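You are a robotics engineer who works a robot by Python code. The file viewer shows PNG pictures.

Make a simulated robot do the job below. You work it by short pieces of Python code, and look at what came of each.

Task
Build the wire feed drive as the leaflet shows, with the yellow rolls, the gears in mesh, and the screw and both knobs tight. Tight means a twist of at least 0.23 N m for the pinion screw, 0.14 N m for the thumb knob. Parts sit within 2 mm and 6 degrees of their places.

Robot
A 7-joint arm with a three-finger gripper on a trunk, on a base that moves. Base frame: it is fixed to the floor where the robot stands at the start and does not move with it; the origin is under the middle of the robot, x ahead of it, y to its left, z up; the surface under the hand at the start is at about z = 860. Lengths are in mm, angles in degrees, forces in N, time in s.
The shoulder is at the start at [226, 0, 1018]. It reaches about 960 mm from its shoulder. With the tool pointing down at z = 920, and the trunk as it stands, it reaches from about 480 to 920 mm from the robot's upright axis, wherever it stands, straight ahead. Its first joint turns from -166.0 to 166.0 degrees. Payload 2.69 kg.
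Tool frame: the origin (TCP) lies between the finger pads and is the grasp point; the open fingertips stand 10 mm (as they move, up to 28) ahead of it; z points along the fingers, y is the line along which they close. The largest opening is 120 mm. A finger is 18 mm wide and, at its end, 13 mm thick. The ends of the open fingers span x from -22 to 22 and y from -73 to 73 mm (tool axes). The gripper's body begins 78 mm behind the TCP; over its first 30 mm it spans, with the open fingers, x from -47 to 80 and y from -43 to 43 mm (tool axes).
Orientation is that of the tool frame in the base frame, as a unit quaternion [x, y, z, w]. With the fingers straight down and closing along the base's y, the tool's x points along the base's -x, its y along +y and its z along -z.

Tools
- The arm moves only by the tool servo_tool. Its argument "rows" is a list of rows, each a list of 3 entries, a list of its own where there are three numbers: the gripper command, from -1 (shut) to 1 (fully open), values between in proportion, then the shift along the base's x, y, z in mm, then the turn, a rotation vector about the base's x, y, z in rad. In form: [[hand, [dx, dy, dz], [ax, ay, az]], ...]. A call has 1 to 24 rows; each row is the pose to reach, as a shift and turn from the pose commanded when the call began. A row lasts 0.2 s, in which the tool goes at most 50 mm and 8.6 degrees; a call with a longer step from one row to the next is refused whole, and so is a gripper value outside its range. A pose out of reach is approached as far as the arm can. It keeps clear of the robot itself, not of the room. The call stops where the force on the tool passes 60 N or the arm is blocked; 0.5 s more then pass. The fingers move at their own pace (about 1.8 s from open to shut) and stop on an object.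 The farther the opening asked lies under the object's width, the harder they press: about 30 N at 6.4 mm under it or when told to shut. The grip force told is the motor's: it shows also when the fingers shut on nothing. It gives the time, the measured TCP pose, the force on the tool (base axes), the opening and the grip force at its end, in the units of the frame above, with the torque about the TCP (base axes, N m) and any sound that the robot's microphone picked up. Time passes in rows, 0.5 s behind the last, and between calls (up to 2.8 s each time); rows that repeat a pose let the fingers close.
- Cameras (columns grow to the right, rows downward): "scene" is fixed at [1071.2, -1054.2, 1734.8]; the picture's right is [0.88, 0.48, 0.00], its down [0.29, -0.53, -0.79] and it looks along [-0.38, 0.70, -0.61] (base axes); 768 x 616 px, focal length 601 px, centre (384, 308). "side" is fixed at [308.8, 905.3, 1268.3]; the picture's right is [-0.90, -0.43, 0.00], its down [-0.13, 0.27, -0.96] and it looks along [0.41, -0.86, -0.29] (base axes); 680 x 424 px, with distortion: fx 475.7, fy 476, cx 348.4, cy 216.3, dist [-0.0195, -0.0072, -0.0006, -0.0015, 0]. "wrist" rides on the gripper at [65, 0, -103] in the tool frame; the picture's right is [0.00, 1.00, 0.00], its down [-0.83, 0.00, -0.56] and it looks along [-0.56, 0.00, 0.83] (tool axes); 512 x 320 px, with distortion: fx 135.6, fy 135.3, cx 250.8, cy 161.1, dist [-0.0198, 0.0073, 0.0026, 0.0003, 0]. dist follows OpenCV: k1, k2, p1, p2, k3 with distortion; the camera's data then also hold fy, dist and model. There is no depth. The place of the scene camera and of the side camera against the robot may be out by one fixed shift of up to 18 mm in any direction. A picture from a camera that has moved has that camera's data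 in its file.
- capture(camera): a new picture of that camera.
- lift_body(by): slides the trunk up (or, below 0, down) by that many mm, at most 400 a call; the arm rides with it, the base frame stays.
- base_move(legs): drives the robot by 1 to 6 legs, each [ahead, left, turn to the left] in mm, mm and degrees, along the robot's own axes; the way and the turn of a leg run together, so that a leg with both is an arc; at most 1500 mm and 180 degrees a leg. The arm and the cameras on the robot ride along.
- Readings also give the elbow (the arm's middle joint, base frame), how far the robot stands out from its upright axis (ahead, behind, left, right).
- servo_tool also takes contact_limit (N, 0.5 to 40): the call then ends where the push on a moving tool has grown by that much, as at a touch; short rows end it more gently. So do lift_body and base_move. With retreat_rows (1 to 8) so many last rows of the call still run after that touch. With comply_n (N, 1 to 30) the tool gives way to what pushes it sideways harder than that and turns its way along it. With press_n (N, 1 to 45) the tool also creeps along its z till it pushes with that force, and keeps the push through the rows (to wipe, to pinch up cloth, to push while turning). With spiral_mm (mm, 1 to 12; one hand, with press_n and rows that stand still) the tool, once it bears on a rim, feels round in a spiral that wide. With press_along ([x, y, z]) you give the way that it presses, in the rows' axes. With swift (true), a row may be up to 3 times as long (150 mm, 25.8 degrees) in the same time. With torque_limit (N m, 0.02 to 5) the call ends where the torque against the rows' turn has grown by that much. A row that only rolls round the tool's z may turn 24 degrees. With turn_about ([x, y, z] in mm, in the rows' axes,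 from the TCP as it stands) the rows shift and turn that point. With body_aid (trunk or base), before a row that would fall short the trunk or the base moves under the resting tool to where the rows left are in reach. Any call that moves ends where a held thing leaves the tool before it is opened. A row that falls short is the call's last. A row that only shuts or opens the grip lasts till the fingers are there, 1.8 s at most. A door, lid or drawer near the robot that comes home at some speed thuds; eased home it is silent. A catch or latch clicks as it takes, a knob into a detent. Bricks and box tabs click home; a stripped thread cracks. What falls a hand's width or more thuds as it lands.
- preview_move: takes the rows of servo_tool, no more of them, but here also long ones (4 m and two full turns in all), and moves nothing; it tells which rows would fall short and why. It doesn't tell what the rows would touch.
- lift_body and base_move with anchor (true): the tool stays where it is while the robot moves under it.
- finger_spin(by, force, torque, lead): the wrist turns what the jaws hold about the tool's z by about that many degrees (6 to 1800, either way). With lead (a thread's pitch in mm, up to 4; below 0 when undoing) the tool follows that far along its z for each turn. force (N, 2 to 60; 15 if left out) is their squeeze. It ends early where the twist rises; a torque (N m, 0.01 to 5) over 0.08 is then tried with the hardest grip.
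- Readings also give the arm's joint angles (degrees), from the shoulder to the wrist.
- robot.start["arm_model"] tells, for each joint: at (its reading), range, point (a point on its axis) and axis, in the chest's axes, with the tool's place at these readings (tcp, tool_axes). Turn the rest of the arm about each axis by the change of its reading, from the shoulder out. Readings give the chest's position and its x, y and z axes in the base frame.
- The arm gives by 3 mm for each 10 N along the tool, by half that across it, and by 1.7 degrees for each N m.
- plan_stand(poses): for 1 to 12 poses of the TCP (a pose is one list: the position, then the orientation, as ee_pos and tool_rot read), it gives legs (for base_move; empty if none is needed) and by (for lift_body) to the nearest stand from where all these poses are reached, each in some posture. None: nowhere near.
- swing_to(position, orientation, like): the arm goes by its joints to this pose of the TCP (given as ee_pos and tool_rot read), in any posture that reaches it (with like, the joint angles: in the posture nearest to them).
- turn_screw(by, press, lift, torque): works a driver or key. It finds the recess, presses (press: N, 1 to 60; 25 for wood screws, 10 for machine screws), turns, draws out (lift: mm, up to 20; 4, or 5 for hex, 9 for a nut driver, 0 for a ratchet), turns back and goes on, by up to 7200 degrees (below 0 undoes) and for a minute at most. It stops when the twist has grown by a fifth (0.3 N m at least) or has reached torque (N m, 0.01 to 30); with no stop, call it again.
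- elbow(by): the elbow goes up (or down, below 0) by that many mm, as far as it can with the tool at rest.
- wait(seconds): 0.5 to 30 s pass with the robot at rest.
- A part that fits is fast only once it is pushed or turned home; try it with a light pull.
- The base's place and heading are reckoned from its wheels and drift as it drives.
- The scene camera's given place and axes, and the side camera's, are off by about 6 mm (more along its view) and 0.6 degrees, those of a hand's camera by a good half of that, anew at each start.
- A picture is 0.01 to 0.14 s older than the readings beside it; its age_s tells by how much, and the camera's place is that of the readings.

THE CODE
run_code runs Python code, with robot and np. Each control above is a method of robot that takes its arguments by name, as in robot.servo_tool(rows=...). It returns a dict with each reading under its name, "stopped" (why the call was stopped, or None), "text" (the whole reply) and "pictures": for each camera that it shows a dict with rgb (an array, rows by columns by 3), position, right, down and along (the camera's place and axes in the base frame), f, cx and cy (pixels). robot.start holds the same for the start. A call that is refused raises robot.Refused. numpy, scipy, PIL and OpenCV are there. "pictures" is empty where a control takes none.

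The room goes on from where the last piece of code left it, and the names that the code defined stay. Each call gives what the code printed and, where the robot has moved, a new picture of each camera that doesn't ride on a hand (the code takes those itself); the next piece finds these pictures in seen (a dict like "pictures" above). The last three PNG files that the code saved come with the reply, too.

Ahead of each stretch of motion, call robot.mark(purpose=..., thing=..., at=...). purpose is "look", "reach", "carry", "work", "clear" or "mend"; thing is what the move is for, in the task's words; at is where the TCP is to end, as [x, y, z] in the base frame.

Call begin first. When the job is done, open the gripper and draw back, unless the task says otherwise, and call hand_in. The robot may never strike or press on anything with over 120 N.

Request:
begin()

```text
The code runs in /workdir/runs/start0.
t: 0.0
ee_pos: [604.2, 205.3, 1000.3]
tool_rot: [0.0, 1.0, 0.0, 0.0]
force: [0.2, 0.1, -0.3]
moment: [-0.02, -0.02, -0.03]
opening: 120.1
grasp_force: 0.0
joint angles: [32.7, 117.8, -75.8, 107.6, 120.8, -93.8, 79.4]
elbow: [508.6, -140.3, 1195.2]
trunk travel left (down, up): [-595.0, 18.0]
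robot x, y, heading: [1.6, 1.8, -0.1]
stands out: [651.0, 306.0, 306.0, 306.0]
chest position: [125.0, -0.4, 1018.9]
chest axes: [[1.0, 0.0, 0.0], [0.0, 1.0, 0.0], [0.0, 0.0, 1.0]]
at 0 s; pictures: scene, side
```

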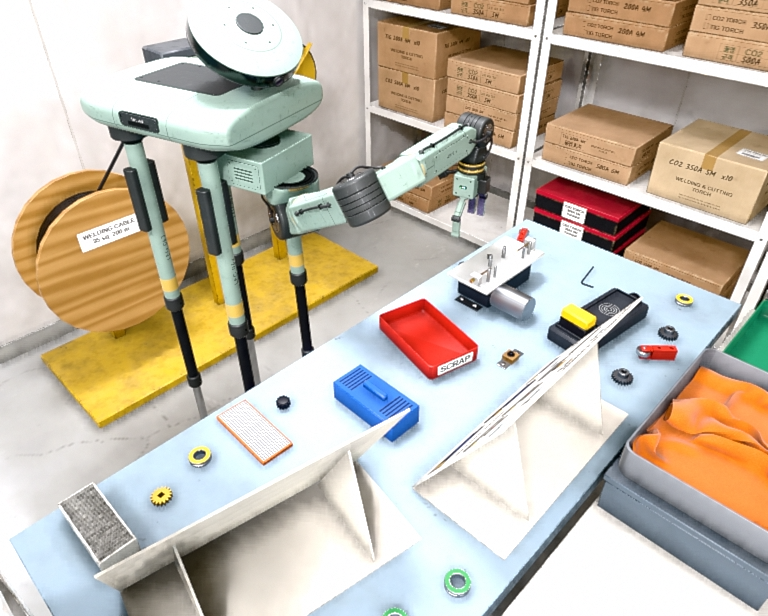

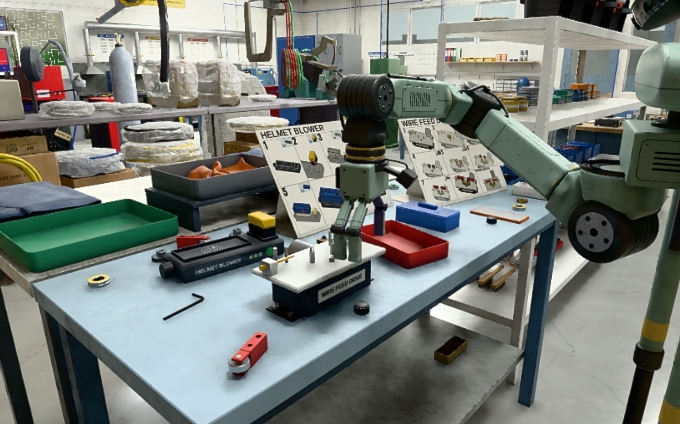

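```python
from PIL import Image
import cv2, os, json
print(robot.start.keys())
print(robot.start['arm_model'])
def cap(name):
    r = robot.capture(camera=name)
    return r['pictures'][name]
P={}
for n in ['scene','side','wrist']:
    P[n]=cap(n)
    print(n,{k:v for k,v in P[n].items() if k!='rgb'})
def save(p,fn,box=None,s=1):
    a=p['rgb'] if isinstance(p,dict) else p
    if box is not None:
        x0,y0,x1,y1=box; a=a[y0:y1,x0:x1]
    a=cv2.resize(a,None,fx=s,fy=s,interpolation=cv2.INTER_CUBIC)
    Image.fromarray(a).save(fn)
save(P['scene'],'a.png',s=2)
save(P['side'],'b.png',s=2.4)
save(P['wrist'],'c.png',s=3)
```

```text
dict_keys(['stopped', 'text', 't', 'ee_pos', 'tool_rot', 'force', 'moment', 'opening', 'grasp_force', 'joint angles', 'elbow', 'trunk travel left (down, up)', 'robot x, y, heading', 'stands out', 'chest position', 'chest axes', 'pictures', 'arm_model'])
{'at': [32.69, 117.83, -75.82, 107.56, 120.77, -93.77, 79.44], 'range': [[-164.0, 164.0], [-66.0, 124.0], [-147.0, 147.0], [2.0, 147.0], [-164.0, 164.0], [-115.0, 115.0], [-172.0, 172.0]], 'point': [[100.0, 0.0, 100.0], [100.0, 0.0, 0.0], [180.4, -51.6, 50.4], [383.0, -141.0, 175.7], [433.7, -34.7, 201.3], [478.5, 205.4, 217.3], [478.5, 205.4, 147.3]], 'axis': [[0.0, 0.0, -1.0], [-0.5401, -0.8416, 0.0], [0.7443, -0.4776, 0.4668], [-0.5132, 0.0384, 0.8574], [0.183, 0.9809, 0.0657], [0.983, -0.1834, -0.0002], [-0.0002, 0.0, -1.0]], 'slides': [False, False, False, False, False, False, False], 'tcp': [478.5, 205.4, -18.1], 'tool_axes': [[-1.0, 0.0001, 0.0002], [0.0001, 1.0, 0.0], [-0.0002, 0.0, -1.0]]}
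scene {'position': array([ 1071.2, -1054.2,  1734.8]), 'right': array([0.8769, 0.4806, 0.    ]), 'down': array([ 0.2924, -0.5335, -0.7937]), 'along': array([-0.3815,  0.696 , -0.6083]), 'f': 601.1, 'cx': 384.0, 'cy': 308.0, 'age_s': 0.11}
side {'position': array([ 308.8,  905.3, 1268.3]), 'right': array([-0.9032, -0.4292,  0.    ]), 'down': array([-0.1265,  0.2663, -0.9555]), 'along': array([ 0.4101, -0.8631, -0.2949]), 'f': 475.7, 'cx': 348.4, 'cy': 216.3, 'fy': 476.0, 'dist': array([-0.0195, -0.0072, -0.0006, -0.0015,  0.    ]), 'model': 'radial', 'age_s': 0.055}
wrist {'position': array([ 538.4,  204.1, 1102.6]), 'right': array([-0.0051,  1.    , -0.0013]), 'down': array([0.8312, 0.0049, 0.556 ]), 'along': array([ 0.556 ,  0.0017, -0.8312]), 'f': 135.6, 'cx': 250.8, 'cy': 161.1, 'fy': 135.3, 'dist': array([-0.0198,  0.0073,  0.0026,  0.0003,  0.    ]), 'model': 'radial', 'age_s': 0.024}
at 0 s; pictures: a.png, b.png, c.png
```

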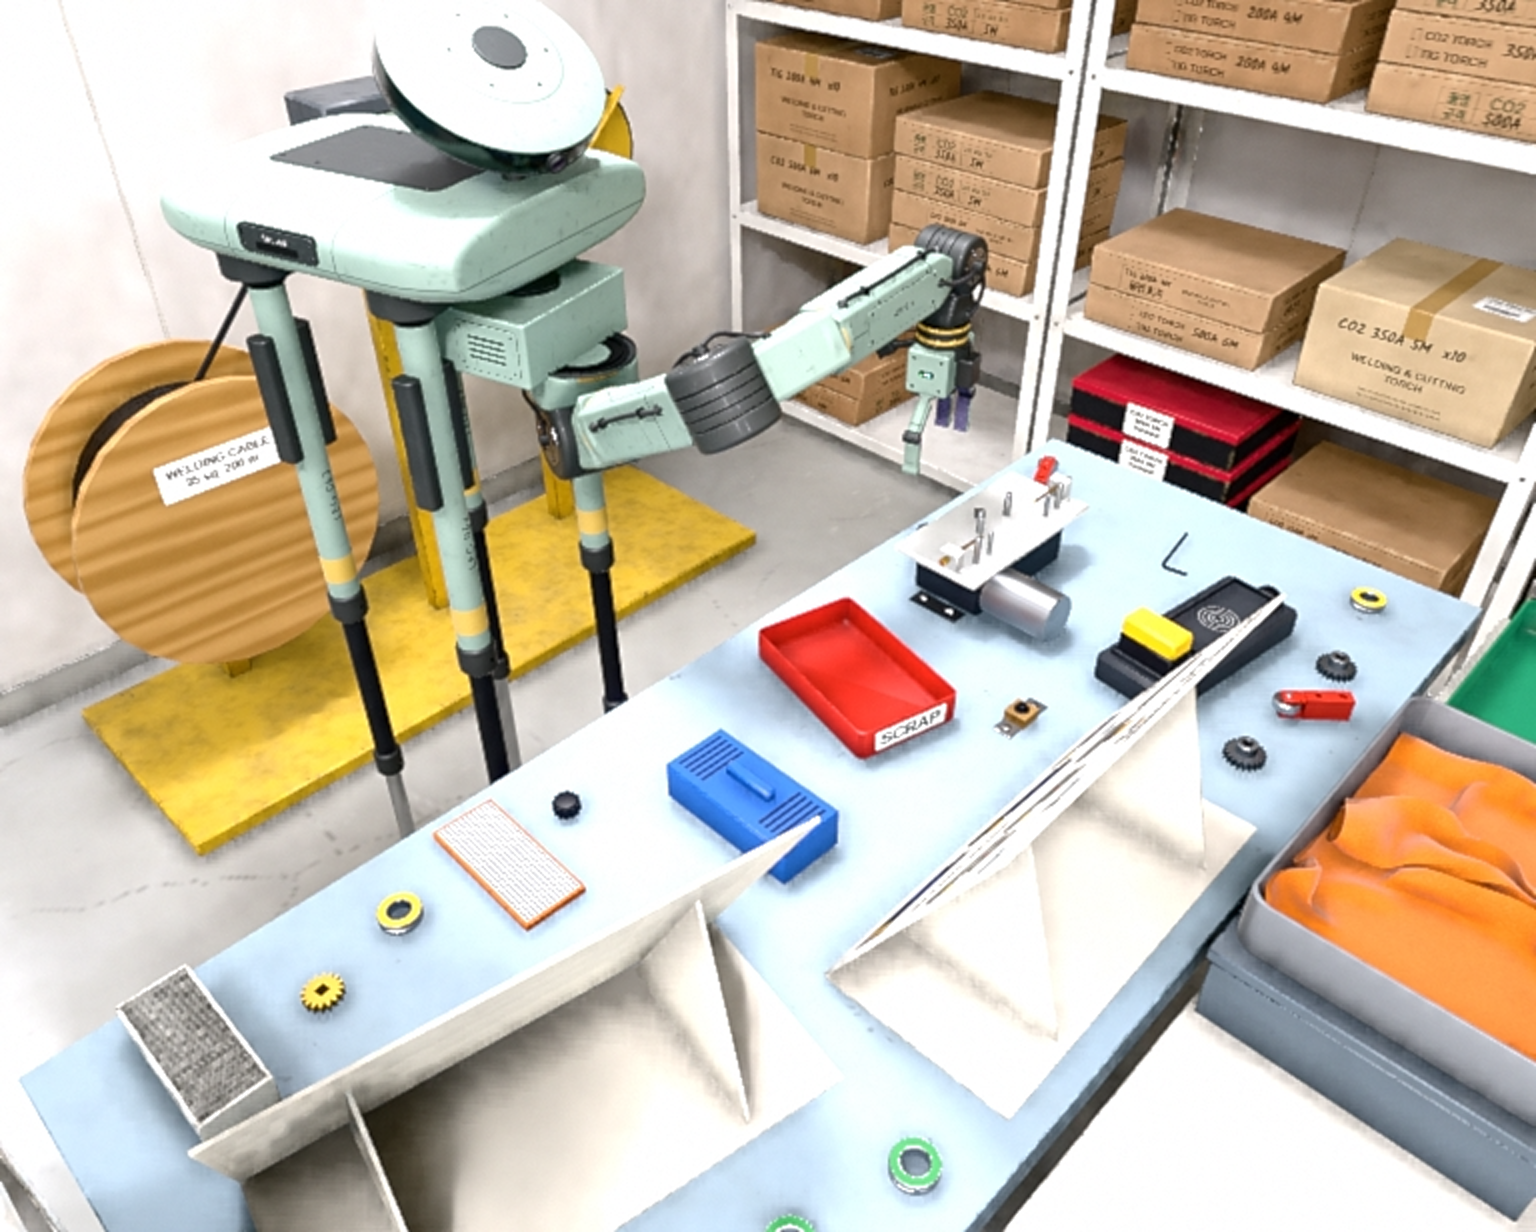

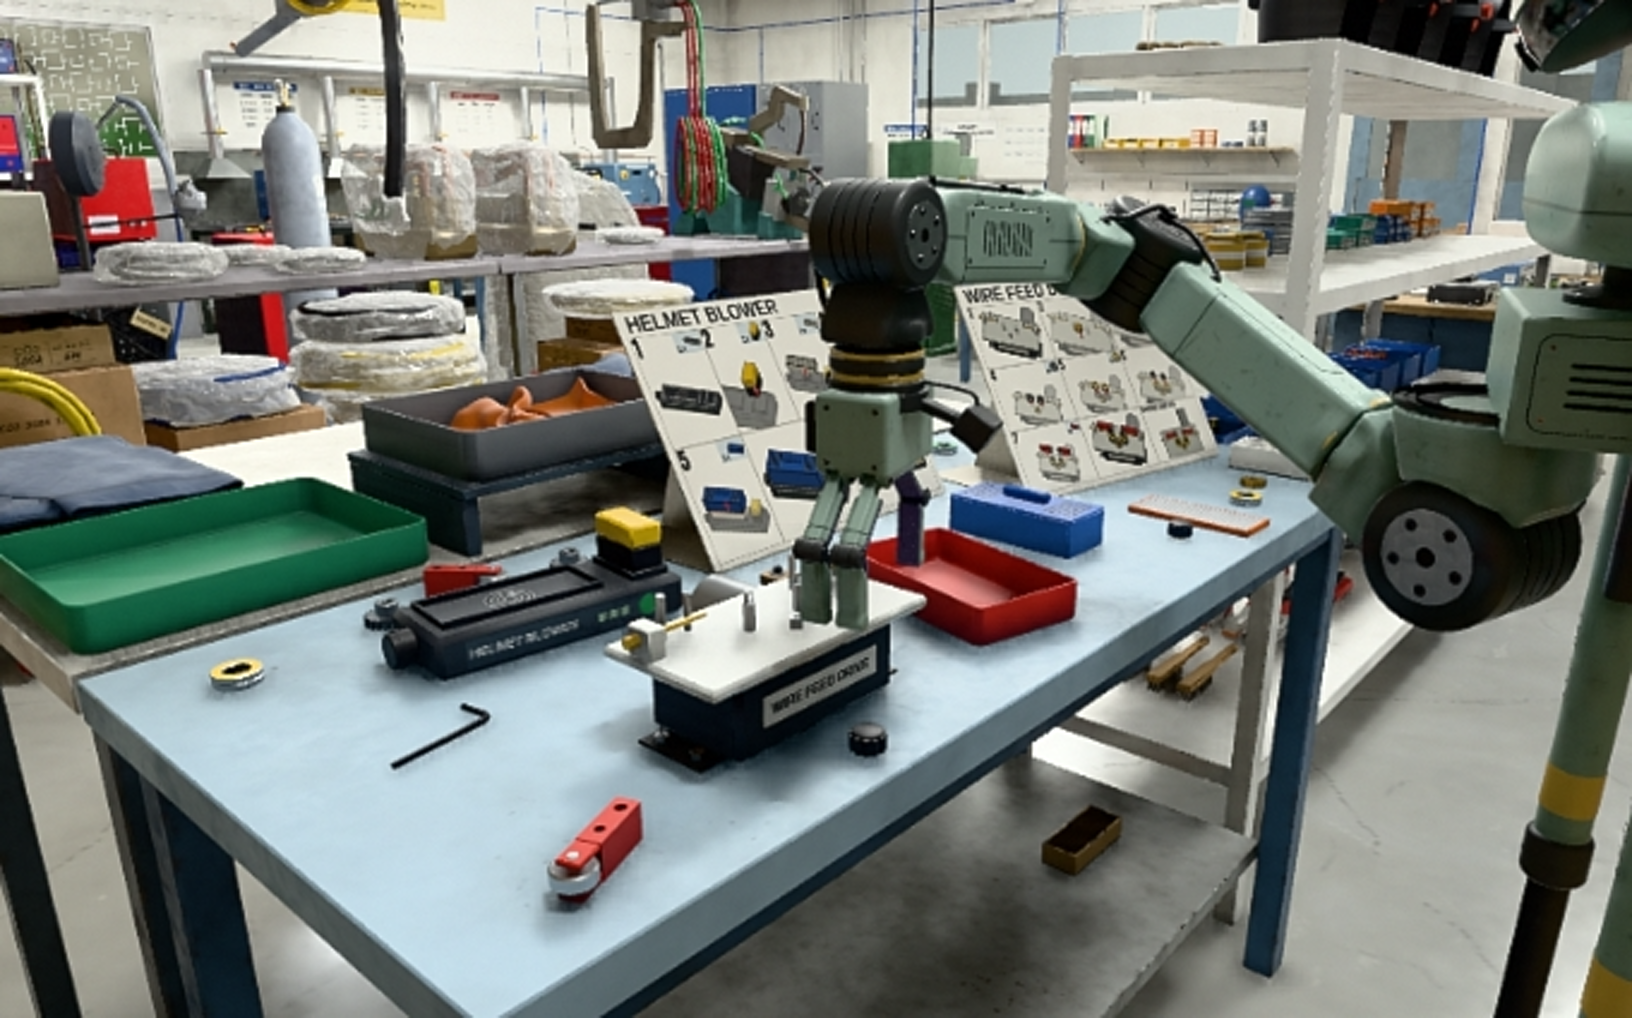

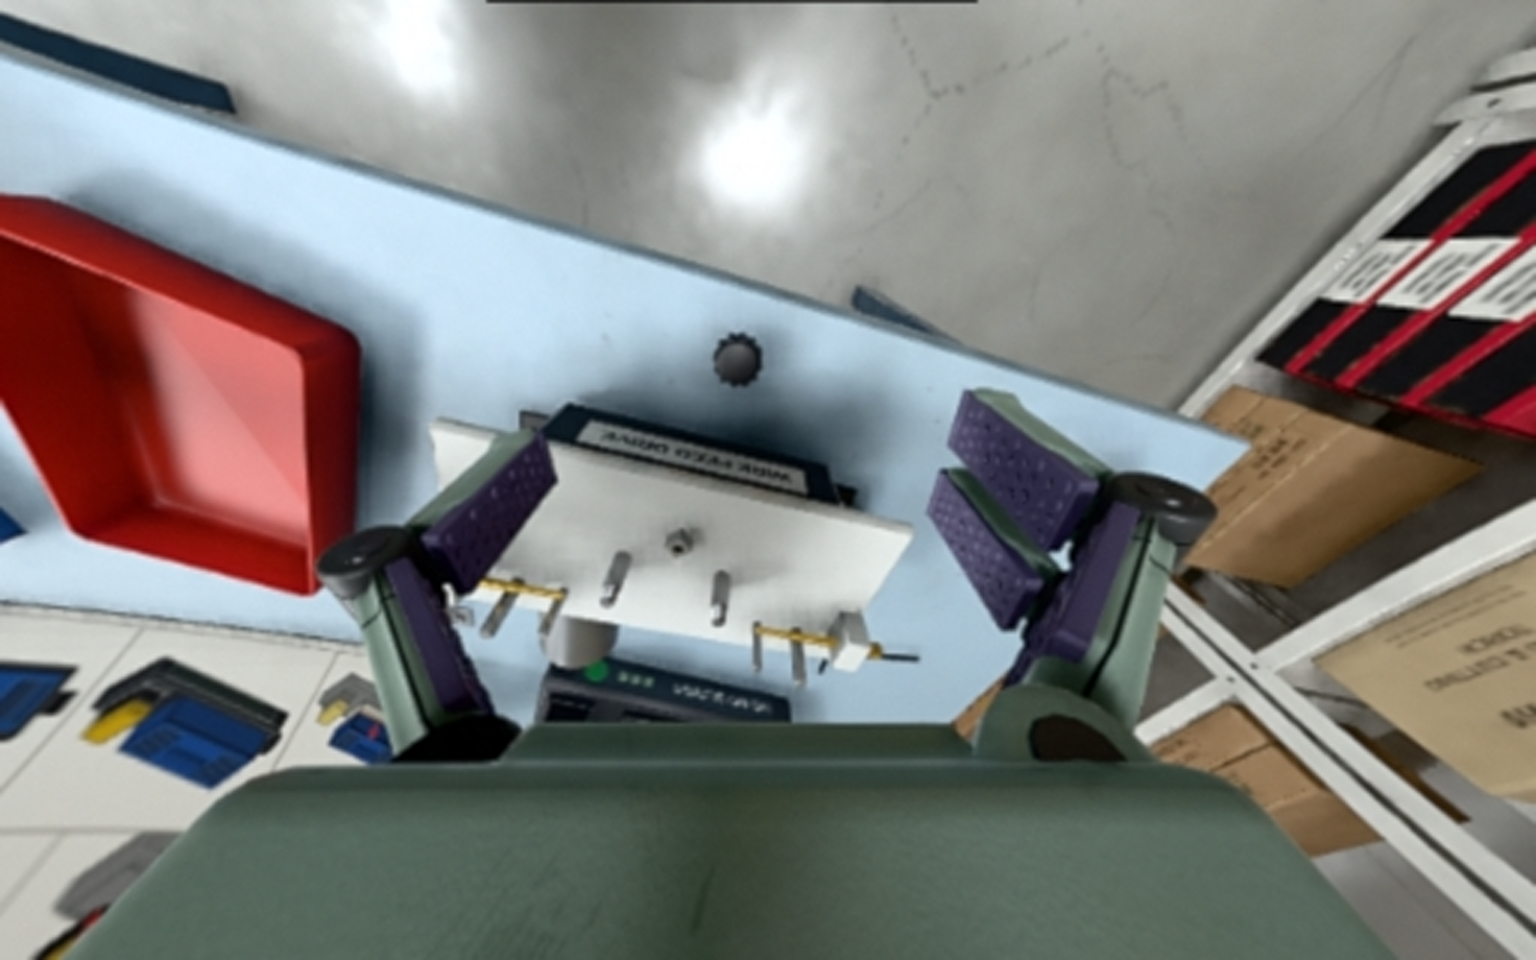

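```python
from scipy.spatial.transform import Rotation as Rot
def K(p):
    return np.array([[p['f'],0,p['cx']],[0,p.get('fy',p['f']),p['cy']],[0,0,1.]]), np.array(p.get('dist',np.zeros(5)),float)
def Rm(p): return np.array([p['right'],p['down'],p['along']],float)
def ray(p,u,v):
    k,d=K(p)
    x=cv2.undistortPointsIter(np.array([[[u,v]]],float),k,d,None,None,(cv2.TERM_CRITERIA_COUNT|cv2.TERM_CRITERIA_EPS,100,1e-9))[0,0]
    r=Rm(p).T@np.array([x[0],x[1],1]); return r/np.linalg.norm(r)
def onz(p,u,v,z):
    r=ray(p,u,v); o=np.array(p['position'],float); return o+r*(z-o[2])/r[2]
def proj(p,X):
    k,d=K(p); X=np.atleast_2d(np.array(X,float))
    c=(X-np.array(p['position']))@Rm(p).T
    return cv2.projectPoints(c,np.zeros(3),np.zeros(3),k,d)[0][:,0].squeeze()
def tri(obs):
    A=np.zeros((3,3));b=np.zeros(3)
    for p,u,v in obs:
        r=ray(p,u,v);M=np.eye(3)-np.outer(r,r);A+=M;b+=M@np.array(p['position'])
    X=np.linalg.solve(A,b)
    return X,[np.round(proj(p,X)-[u,v],1) for p,u,v in obs]
np.set_printoptions(precision=2,suppress=True,linewidth=150)
def zoom(p,fn,box,s,grid=10,pts=None):
    a=p['rgb'] if isinstance(p,dict) else p
    x0,y0,x1,y1=box
    b=cv2.resize(a[y0:y1,x0:x1],None,fx=s,fy=s,interpolation=cv2.INTER_CUBIC).copy()
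    if grid:
        for x in range((x0//grid+1)*grid,x1,grid):
            X=int((x-x0+0.5)*s); cv2.line(b,(X,0),(X,8),(255,0,0),1); cv2.putText(b,str(x),(X-12,20),0,0.4,(255,0,0),1)
        for y in range((y0//grid+1)*grid,y1,grid):
            Y=int((y-y0+0.5)*s); cv2.line(b,(0,Y),(8,Y),(255,0,0),1); cv2.putText(b,str(y),(10,Y+4),0,0.4,(255,0,0),1)
    if pts is not None:
        for u,v in np.atleast_2d(pts):
            cv2.circle(b,(int(round((u-x0+0.5)*s)),int(round((v-y0+0.5)*s))),2,(255,0,255),-1)
    if fn: Image.fromarray(b).save(fn)
    return b
S=P['scene']
for n,(u,v) in dict(pinion=(161,496),roll1=(200,456),knob1=(283,402),screw=(511,354),key=(585,285),roll2=(684,299),gearA=(668,333),gearB=(622,377),arm1=(660,353),arm2=(523,234),green1=(457,581),
   lf_l=(95,577),lf_r=(410,409),c1=(11,540),c2=(527,220),c3=(741,303),hb1=(415,486),hb2=(506,557),hb3=(627,414),wf1=(421,540)).items():
    print(n,onz(S,u,v,865))
zoom(P['side'],'a.png',(390,110,520,210),10)
zoom(S,'b.png',(440,215,600,385),7)
zoom(S,'c.png',(590,275,720,400),8)
```

```text
pinion [ 446.3  -697.92  865.  ]
roll1 [ 445.75 -602.34  865.  ]
knob1 [ 497.47 -422.63  865.  ]
screw [845.18 -70.42 865.  ]
key [921.5  265.89 865.  ]
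roll2 [1146.7   322.29  865.  ]
gearA [1132.19  167.65  865.  ]
gearB [1070.29  -28.15  865.  ]
arm1 [1127.25   87.87  865.  ]
arm2 [705.42 432.66 865.  ]
green1 [ 943.52 -594.45  865.  ]
lf_l [ 464.32 -850.01  865.  ]
lf_r [ 725.89 -318.7   865.  ]
c1 [ 298.26 -871.74  865.  ]
c2 [689.96 516.12 865.  ]
c3 [1269.05  370.95  865.  ]
hb1 [ 813.67 -473.73  865.  ]
hb2 [ 994.72 -522.76  865.  ]
hb3 [1099.75 -128.67  865.  ]
wf1 [ 867.05 -560.    865.  ]
at 0 s; pictures: a.png, b.png, c.png
```

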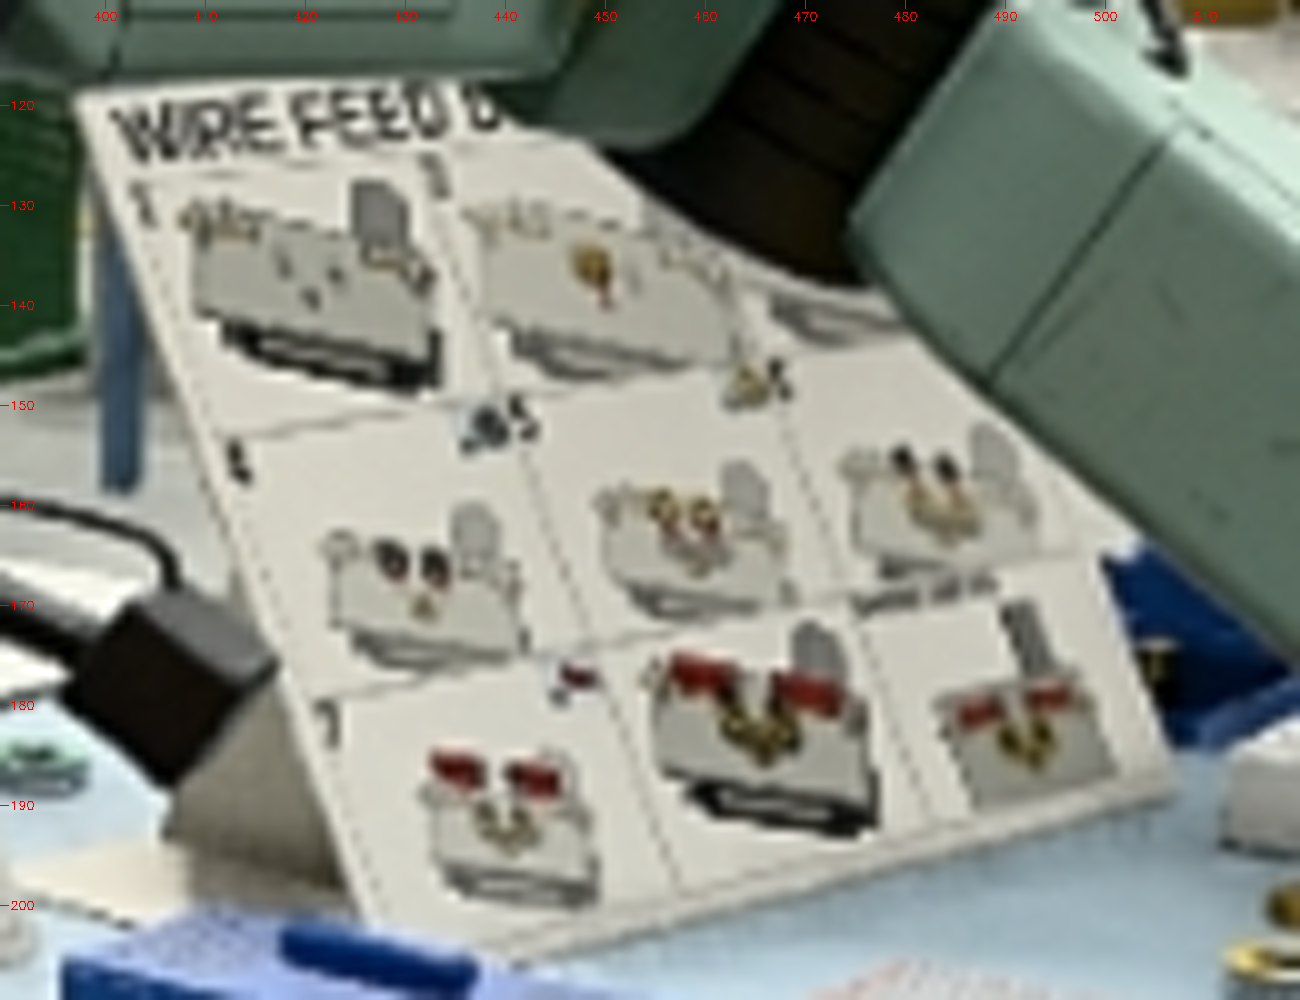

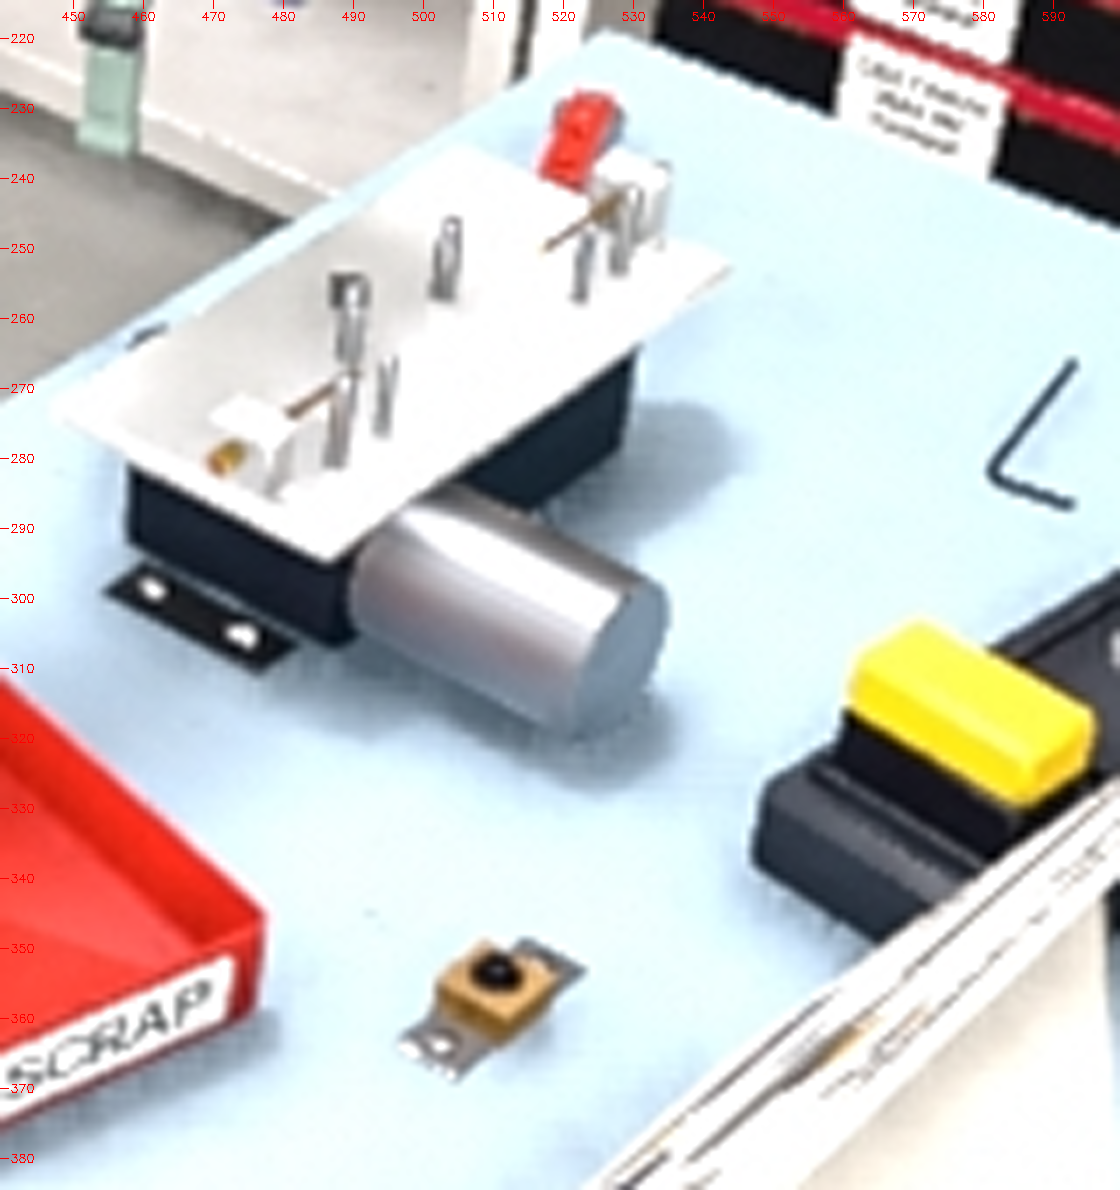

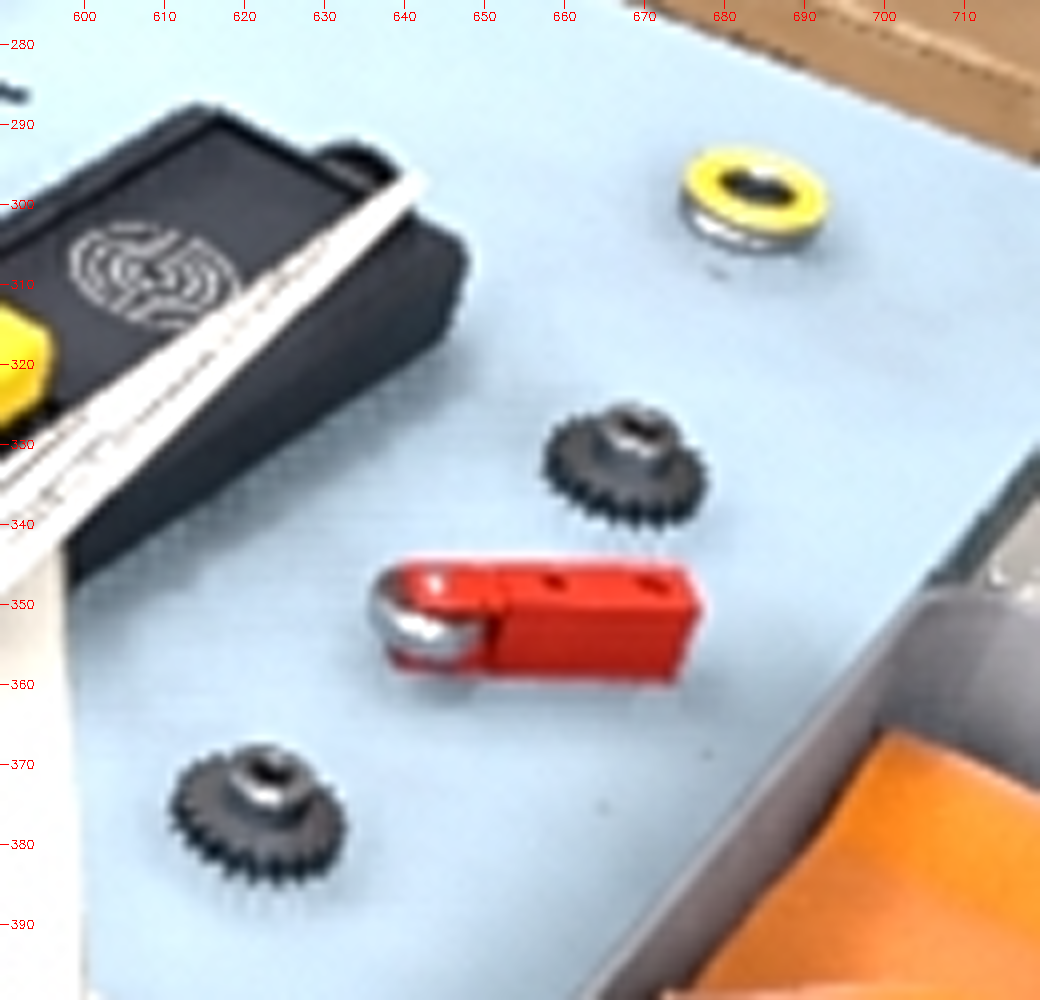

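```python
D=P['side'];W=P['wrist']
print('wf top-left',tri([(S,410,409),(D,397,119)]))
print('hb top-left',tri([(S,642,296),(D,255,130)]))
print('table corner',tri([(S,741,303),(D,32,283)]))
print('roll2',tri([(S,684,298),(D,98.5,278.5)]))
print('wf bot right',onz(D,507,189,860), 'wf bot left', onz(D,429,208,860))
print('hb bot left',onz(D,298,239,860))
for z in (1050,1080,1100):print(z,onz(S,95,577,z),onz(S,415,486,z))
zoom(W,'a.png',(135,100,315,240),8)
zoom(D,'b.png',(150,220,400,390),6)
zoom(S,'c.png',(130,380,310,520),8)
```

```text
wf top-left (array([ 825.06, -534.21, 1119.27]), [array([-1.3, -0.2]), array([-0.6,  0.1])])
hb top-left (array([1058.81, -108.98, 1120.04]), [array([-0.9,  0.4]), array([-0.5, -0.3])])
table corner (array([1270.94,  387.36,  854.17]), [array([-0.3,  0.2]), array([-0.3, -0.2])])
roll2 (array([1145.81,  326.89,  864.26]), [array([-0.3,  0.1]), array([-0.2, -0.2])])
wf bot right [ 504.61 -833.56  860.  ] wf bot left [ 688.97 -474.93  860.  ]
hb bot left [908.09 -59.98 860.  ]
1050 [ 593.4  -893.44 1050.  ] [ 868.45 -597.19 1050.  ]
1080 [ 614.33 -900.48 1080.  ] [ 877.33 -617.22 1080.  ]
1100 [ 628.29 -905.18 1100.  ] [ 883.25 -630.56 1100.  ]
at 0 s; pictures: a.png, b.png, c.png
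```

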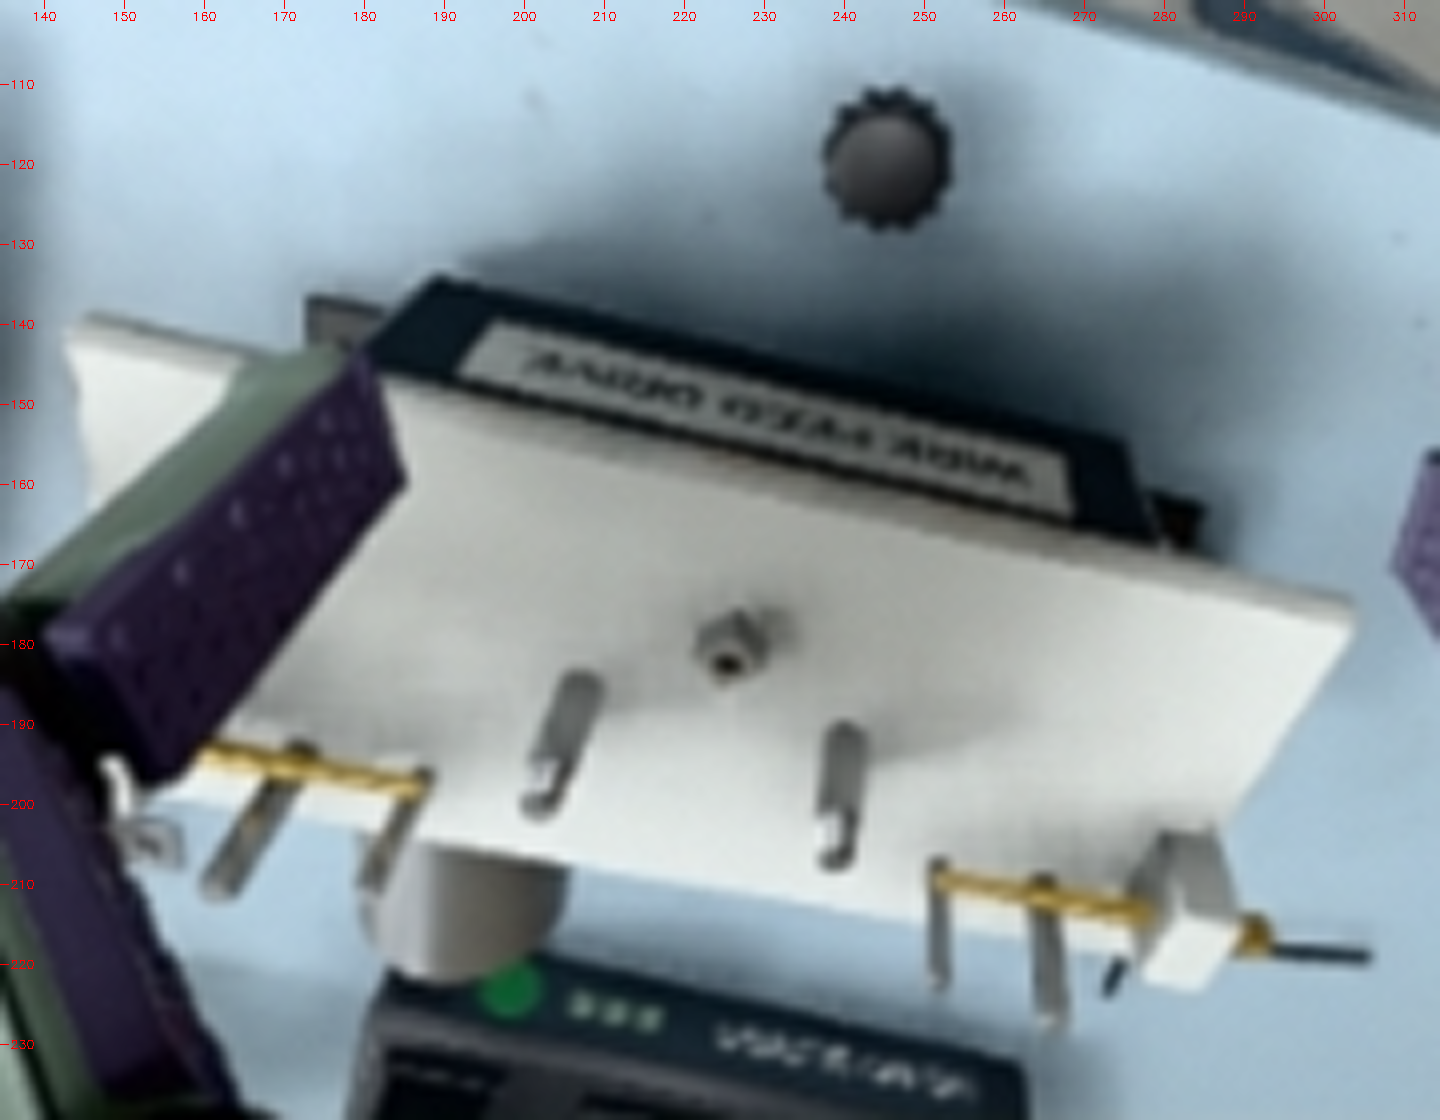

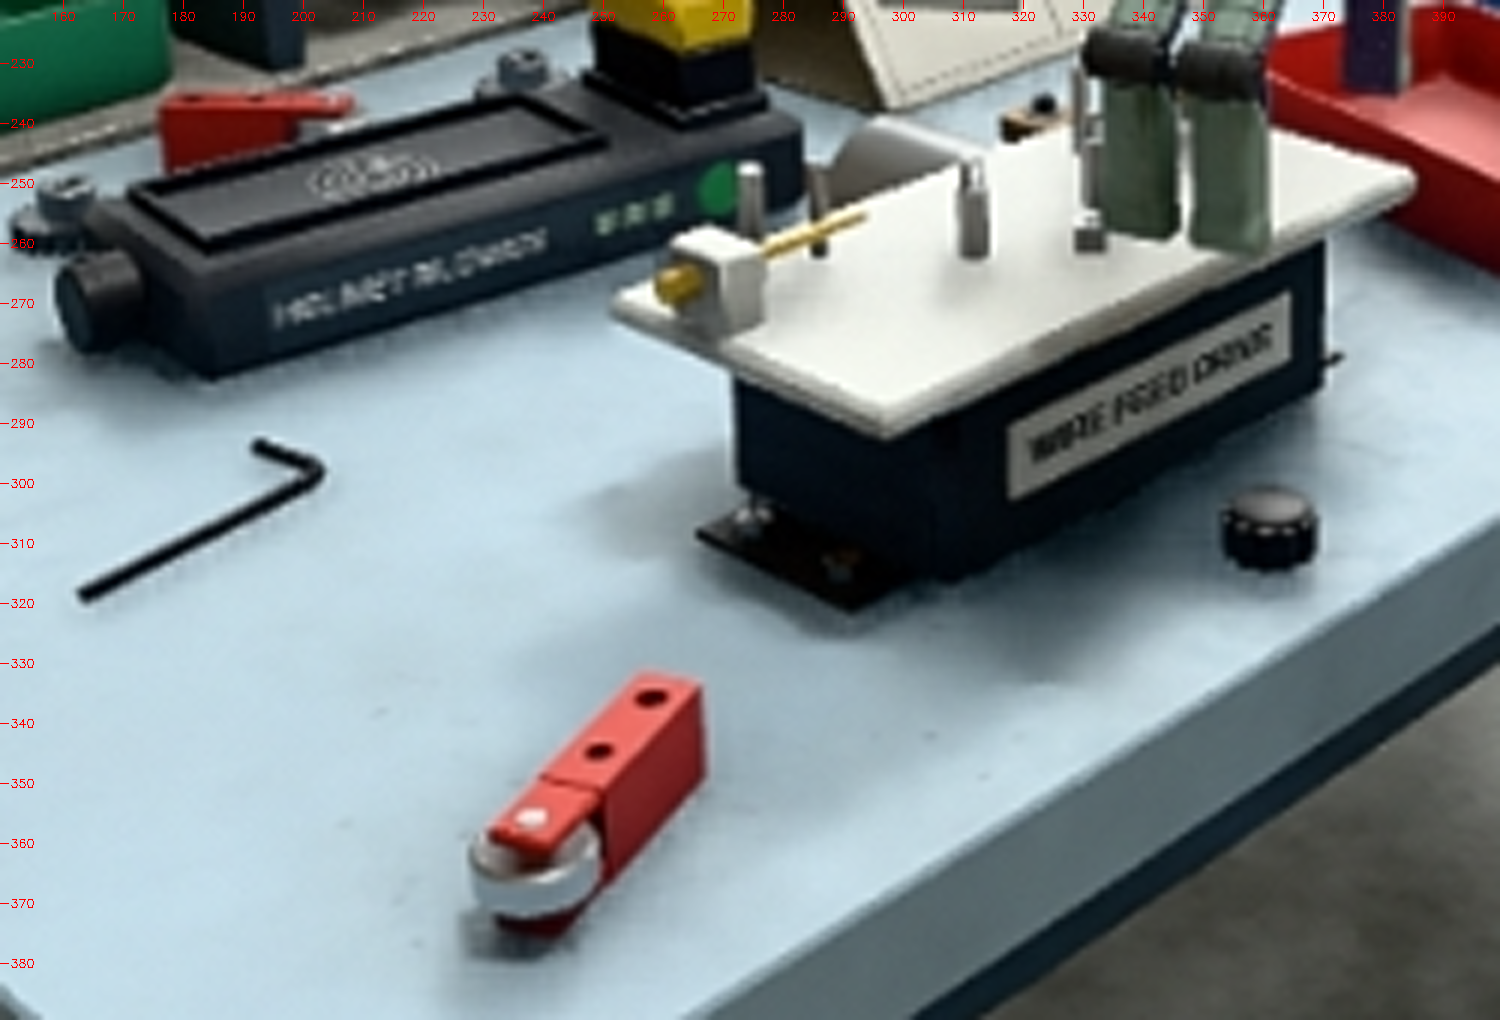

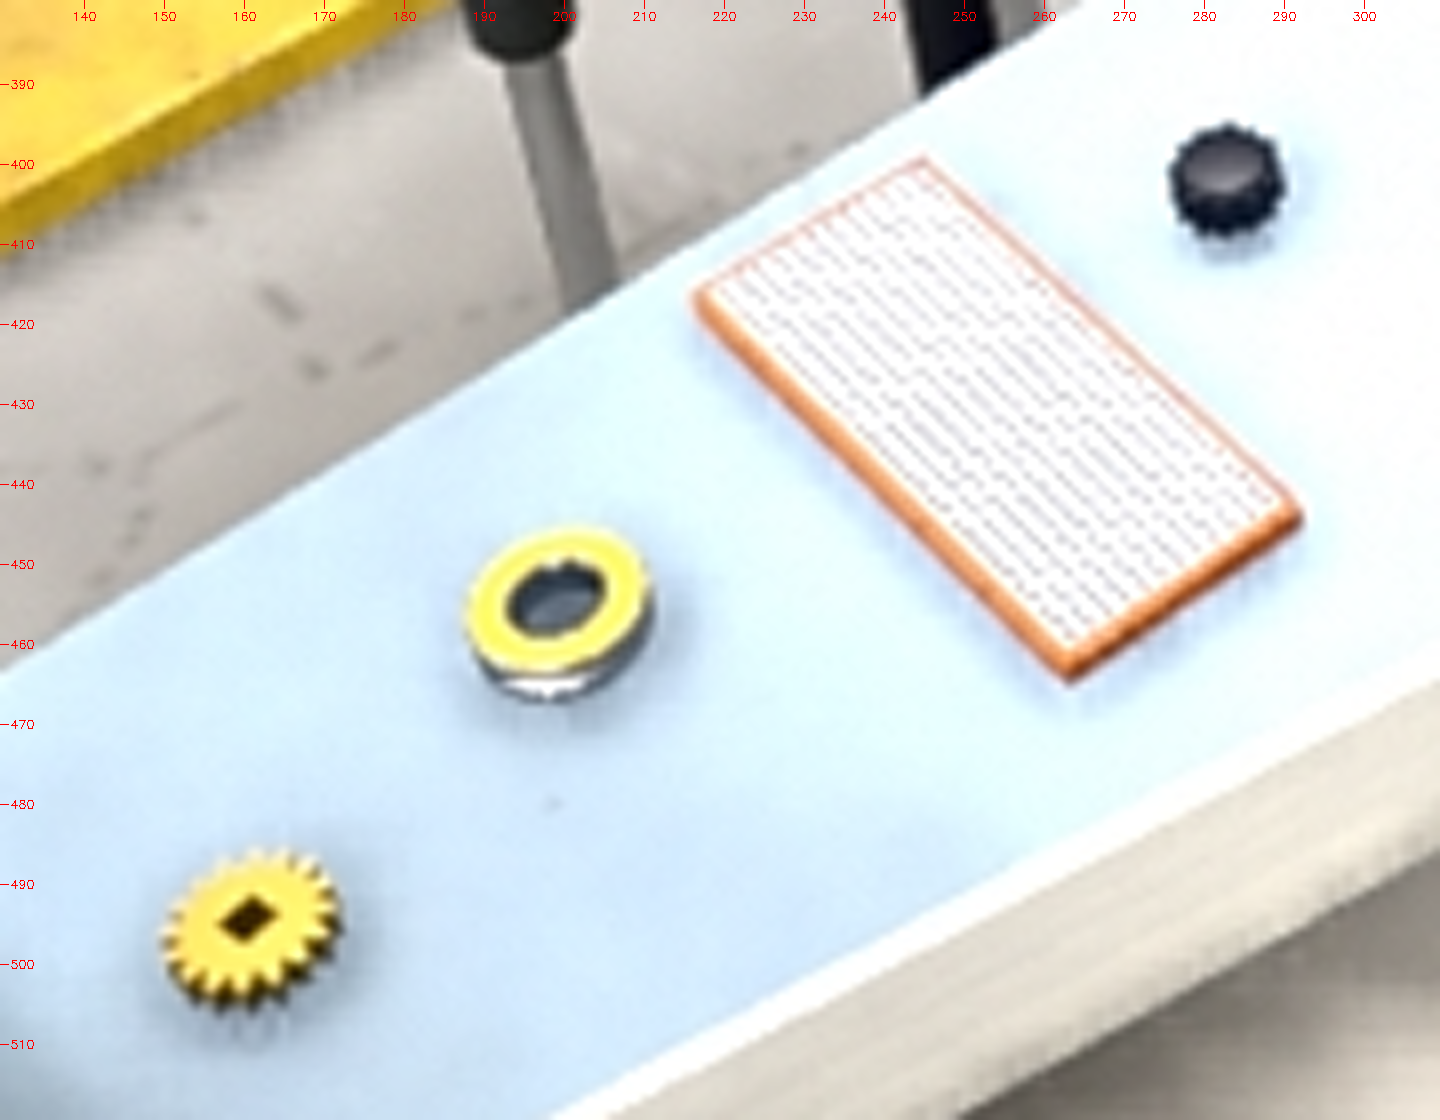

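```python
e1=onz(W,1,20,860);e2=onz(W,416,148,860);print(e1,e2,np.degrees(np.arctan2(*(e2-e1)[:2])))
feat0=dict(axL=[(W,238.8,206.5),(D,311.5,246.5),(S,504,246.5)],
 axR=[(W,201.6,200.3),(S,490,255.5)],
 shaft=[(W,225.4,182.3),(D,331.3,256.5)],
 pL1=[(W,251.8,222.8),(D,285.6,247),(S,523.5,248)],
 pL2=[(W,265.8,227.5),(D,274.5,247.5),(S,530,241.5)],
 pR1=[(W,180.5,213.5),(S,495.3,265.5)],
 pR2=[(W,161.5,211.5),(S,489,268.5)],
 cFL=[(W,304,177),(D,297,289.5)],
 cFR=[(W,142.5,141),(D,385.5,248),(S,447,272)],
 knob2=[(W,245.5,120),(D,361.2,304)])
for k,o in feat0.items(): print(k,*tri(o))
def Q(yaw=0,tilt=0,roll=0):
    # yaw: heading of -tool x; tilt: fingers lean outward along that heading
    return Rot.from_euler('z',yaw,degrees=True)*Rot.from_euler('y',-tilt,degrees=True)*Rot.from_quat([0,1,0,0])*Rot.from_euler('z',roll,degrees=True)
def pose(p,R): return [float(v) for v in p]+[float(v) for v in R.as_quat()]
print(robot.plan_stand(poses=[pose([446,-698,878],Q(-27)),pose([675,170,950],Q(-16)),pose([845,-70,895],Q(-16)),pose([920,290,880],Q(-16)),pose([1070,-28,885],Q(-16))])['text'])
print(robot.plan_stand(poses=[pose([1132,168,885],Q(-16)),pose([700,170,950],Q(-16)),pose([1147,322,880],Q(-16)),pose([1127,88,880],Q(-16)),pose([1070,-28,885],Q(-16))])['text'])
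```

```text
[ 489.92 -105.61  860.  ] [665.16 540.91 860.  ] 15.16537074750368
axL [724.44 187.89 958.2 ] [array([ 1.7, -0.4]), array([ 0.5, -1.7]), array([-0.2,  1.1])]
axR [708.52 129.01 962.23] [array([0.7, 1.1]), array([-0.8,  0.4])]
shaft [698.3  161.07 929.52] [array([-0.,  0.]), array([0., 0.])]
pL1 [768.32 208.54 957.43] [array([ 0.9, -1.6]), array([ 0.2, -1.9]), array([0.3, 0.5])]
pL2 [775.04 234.3  963.62] [array([ 1., -1.]), array([ 0.3, -1.6]), array([0.1, 0.7])]
pR1 [736.58  89.19 965.98] [array([0.5, 0.8]), array([-0.6,  0.3])]
pR2 [728.85  63.2  969.59] [array([1.1, 1.8]), array([-1.4,  0.6])]
cFL [691.68 297.2  921.99] [array([-0. , -0.1]), array([-0.1, -0.1])]
cFR [625.93  58.35 928.35] [array([6.9, 3.1]), array([ 1. , -2.4]), array([-2.6,  0.9])]
knob2 [615.5  195.85 862.85] [array([0.7, 2.5]), array([2.4, 0.8])]
legs: [[225.0, -75.0, 0.0]]
by: 0.0
legs: [[300.0, 150.0, 0.0]]
by: -100.0
at 0 s; pictures: scene, side
```

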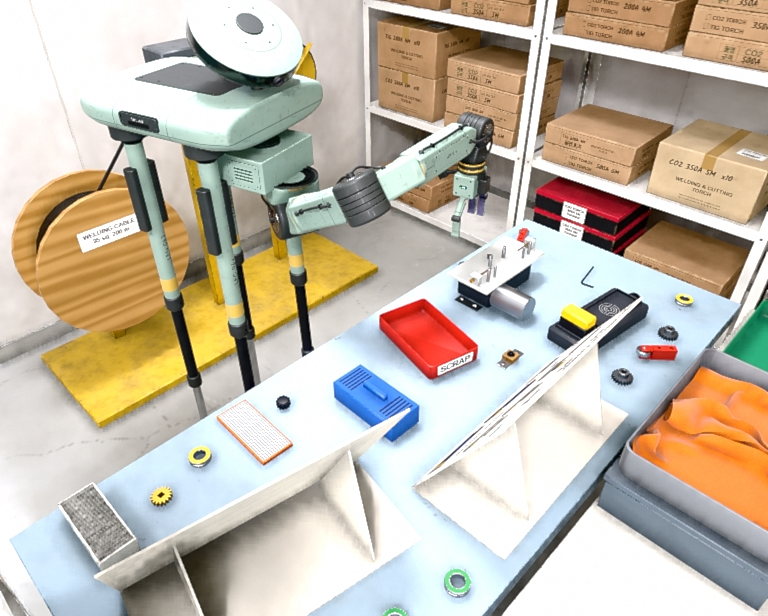

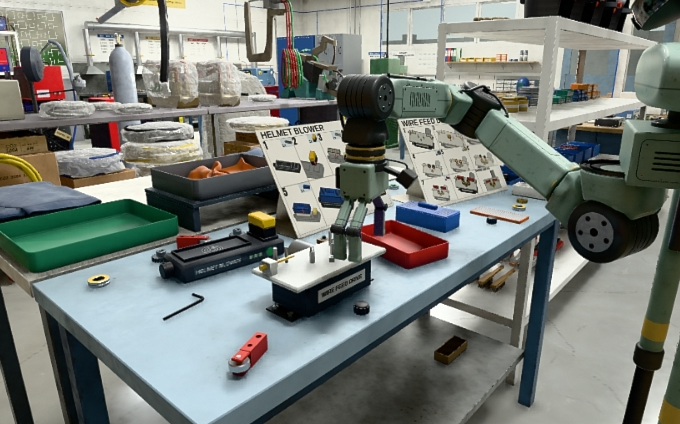

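```python
from scipy.spatial.transform import Slerp
from scipy.interpolate import CubicSpline, PchipInterpolator
st={'r':robot.start,'hand':1.0}
WP=[]
def brief(r):
    print('t',r['t'],'pos',r['ee_pos'],'rot',r['tool_rot'],'F',r['force'],'M',r['moment'],'open',r['opening'],'gf',r['grasp_force'],'\n  J',r['joint angles'],'elbow',r['elbow'],'base',r['robot x, y, heading'],'chest',r['chest position'],'stopped',r['stopped'])
def upd(r,show=True):
    st['r']=r
    if show: brief(r)
    return r
def cur(): return np.array(st['r']['ee_pos'],float),Rot.from_quat(st['r']['tool_rot'])
def wcap(tag=''):
    r=robot.capture(camera='wrist'); p=dict(r['pictures']['wrist'])
    src=r if 'ee_pos' in r else st['r']
    p['tcp']=np.array(src['ee_pos'],float);p['R']=Rot.from_quat(src['tool_rot']);p['tag']=tag;p['open']=src['opening'];p['base']=src['robot x, y, heading']
    WP.append(p); print('wrist pic',len(WP)-1,tag,p['tcp']); return p
print(robot.capture(camera='wrist').keys())
wcap('start')
robot.mark(purpose='reach',thing='pinion',at=[812,48,1000])
r=robot.base_move(legs=[[168,36,-15.4]]);upd(r);print(r['text'])
w=wcap('standA');save(w,'a.png',s=3)
```

```text
dict_keys(['stopped', 'text', 'taken', 'pictures'])
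wrist pic 0 start [ 604.2  205.3 1000.3]
t 1.9 pos [807.6, 44.5, 1000.3] rot [0.138, 0.99, 0.0, 0.0] F [-0.6, 0.1, -0.6] M [0.0, 0.01, 0.01] open 120.1 gf 0.0 
  J [32.7, 117.8, -75.8, 107.6, 120.8, -93.8, 79.4] elbow [621.9, -262.6, 1193.5] base [169.7, 12.2, -15.9] chest [289.2, -21.8, 1018.4] stopped None
t: 1.9
ee_pos: [807.6, 44.5, 1000.3]
tool_rot: [0.138, 0.99, 0.0, 0.0]
force: [-0.6, 0.1, -0.6]
moment: [0.0, 0.01, 0.01]
opening: 120.1
grasp_force: 0.0
joint angles: [32.7, 117.8, -75.8, 107.6, 120.8, -93.8, 79.4]
elbow: [621.9, -262.6, 1193.5]
trunk travel left (down, up): [-595.0, 18.0]
robot x, y, heading: [169.7, 12.2, -15.9]
stands out: [651.0, 306.0, 306.0, 306.0]
chest position: [289.2, -21.8, 1018.4]
chest axes: [[0.9615, -0.2746, 0.0003], [0.2746, 0.9615, 0.0], [-0.0002, 0.0, 1.0]]
wrist pic 1 standA [ 807.6   44.5 1000.3]
at 2 s; pictures: scene, side, a.png
```

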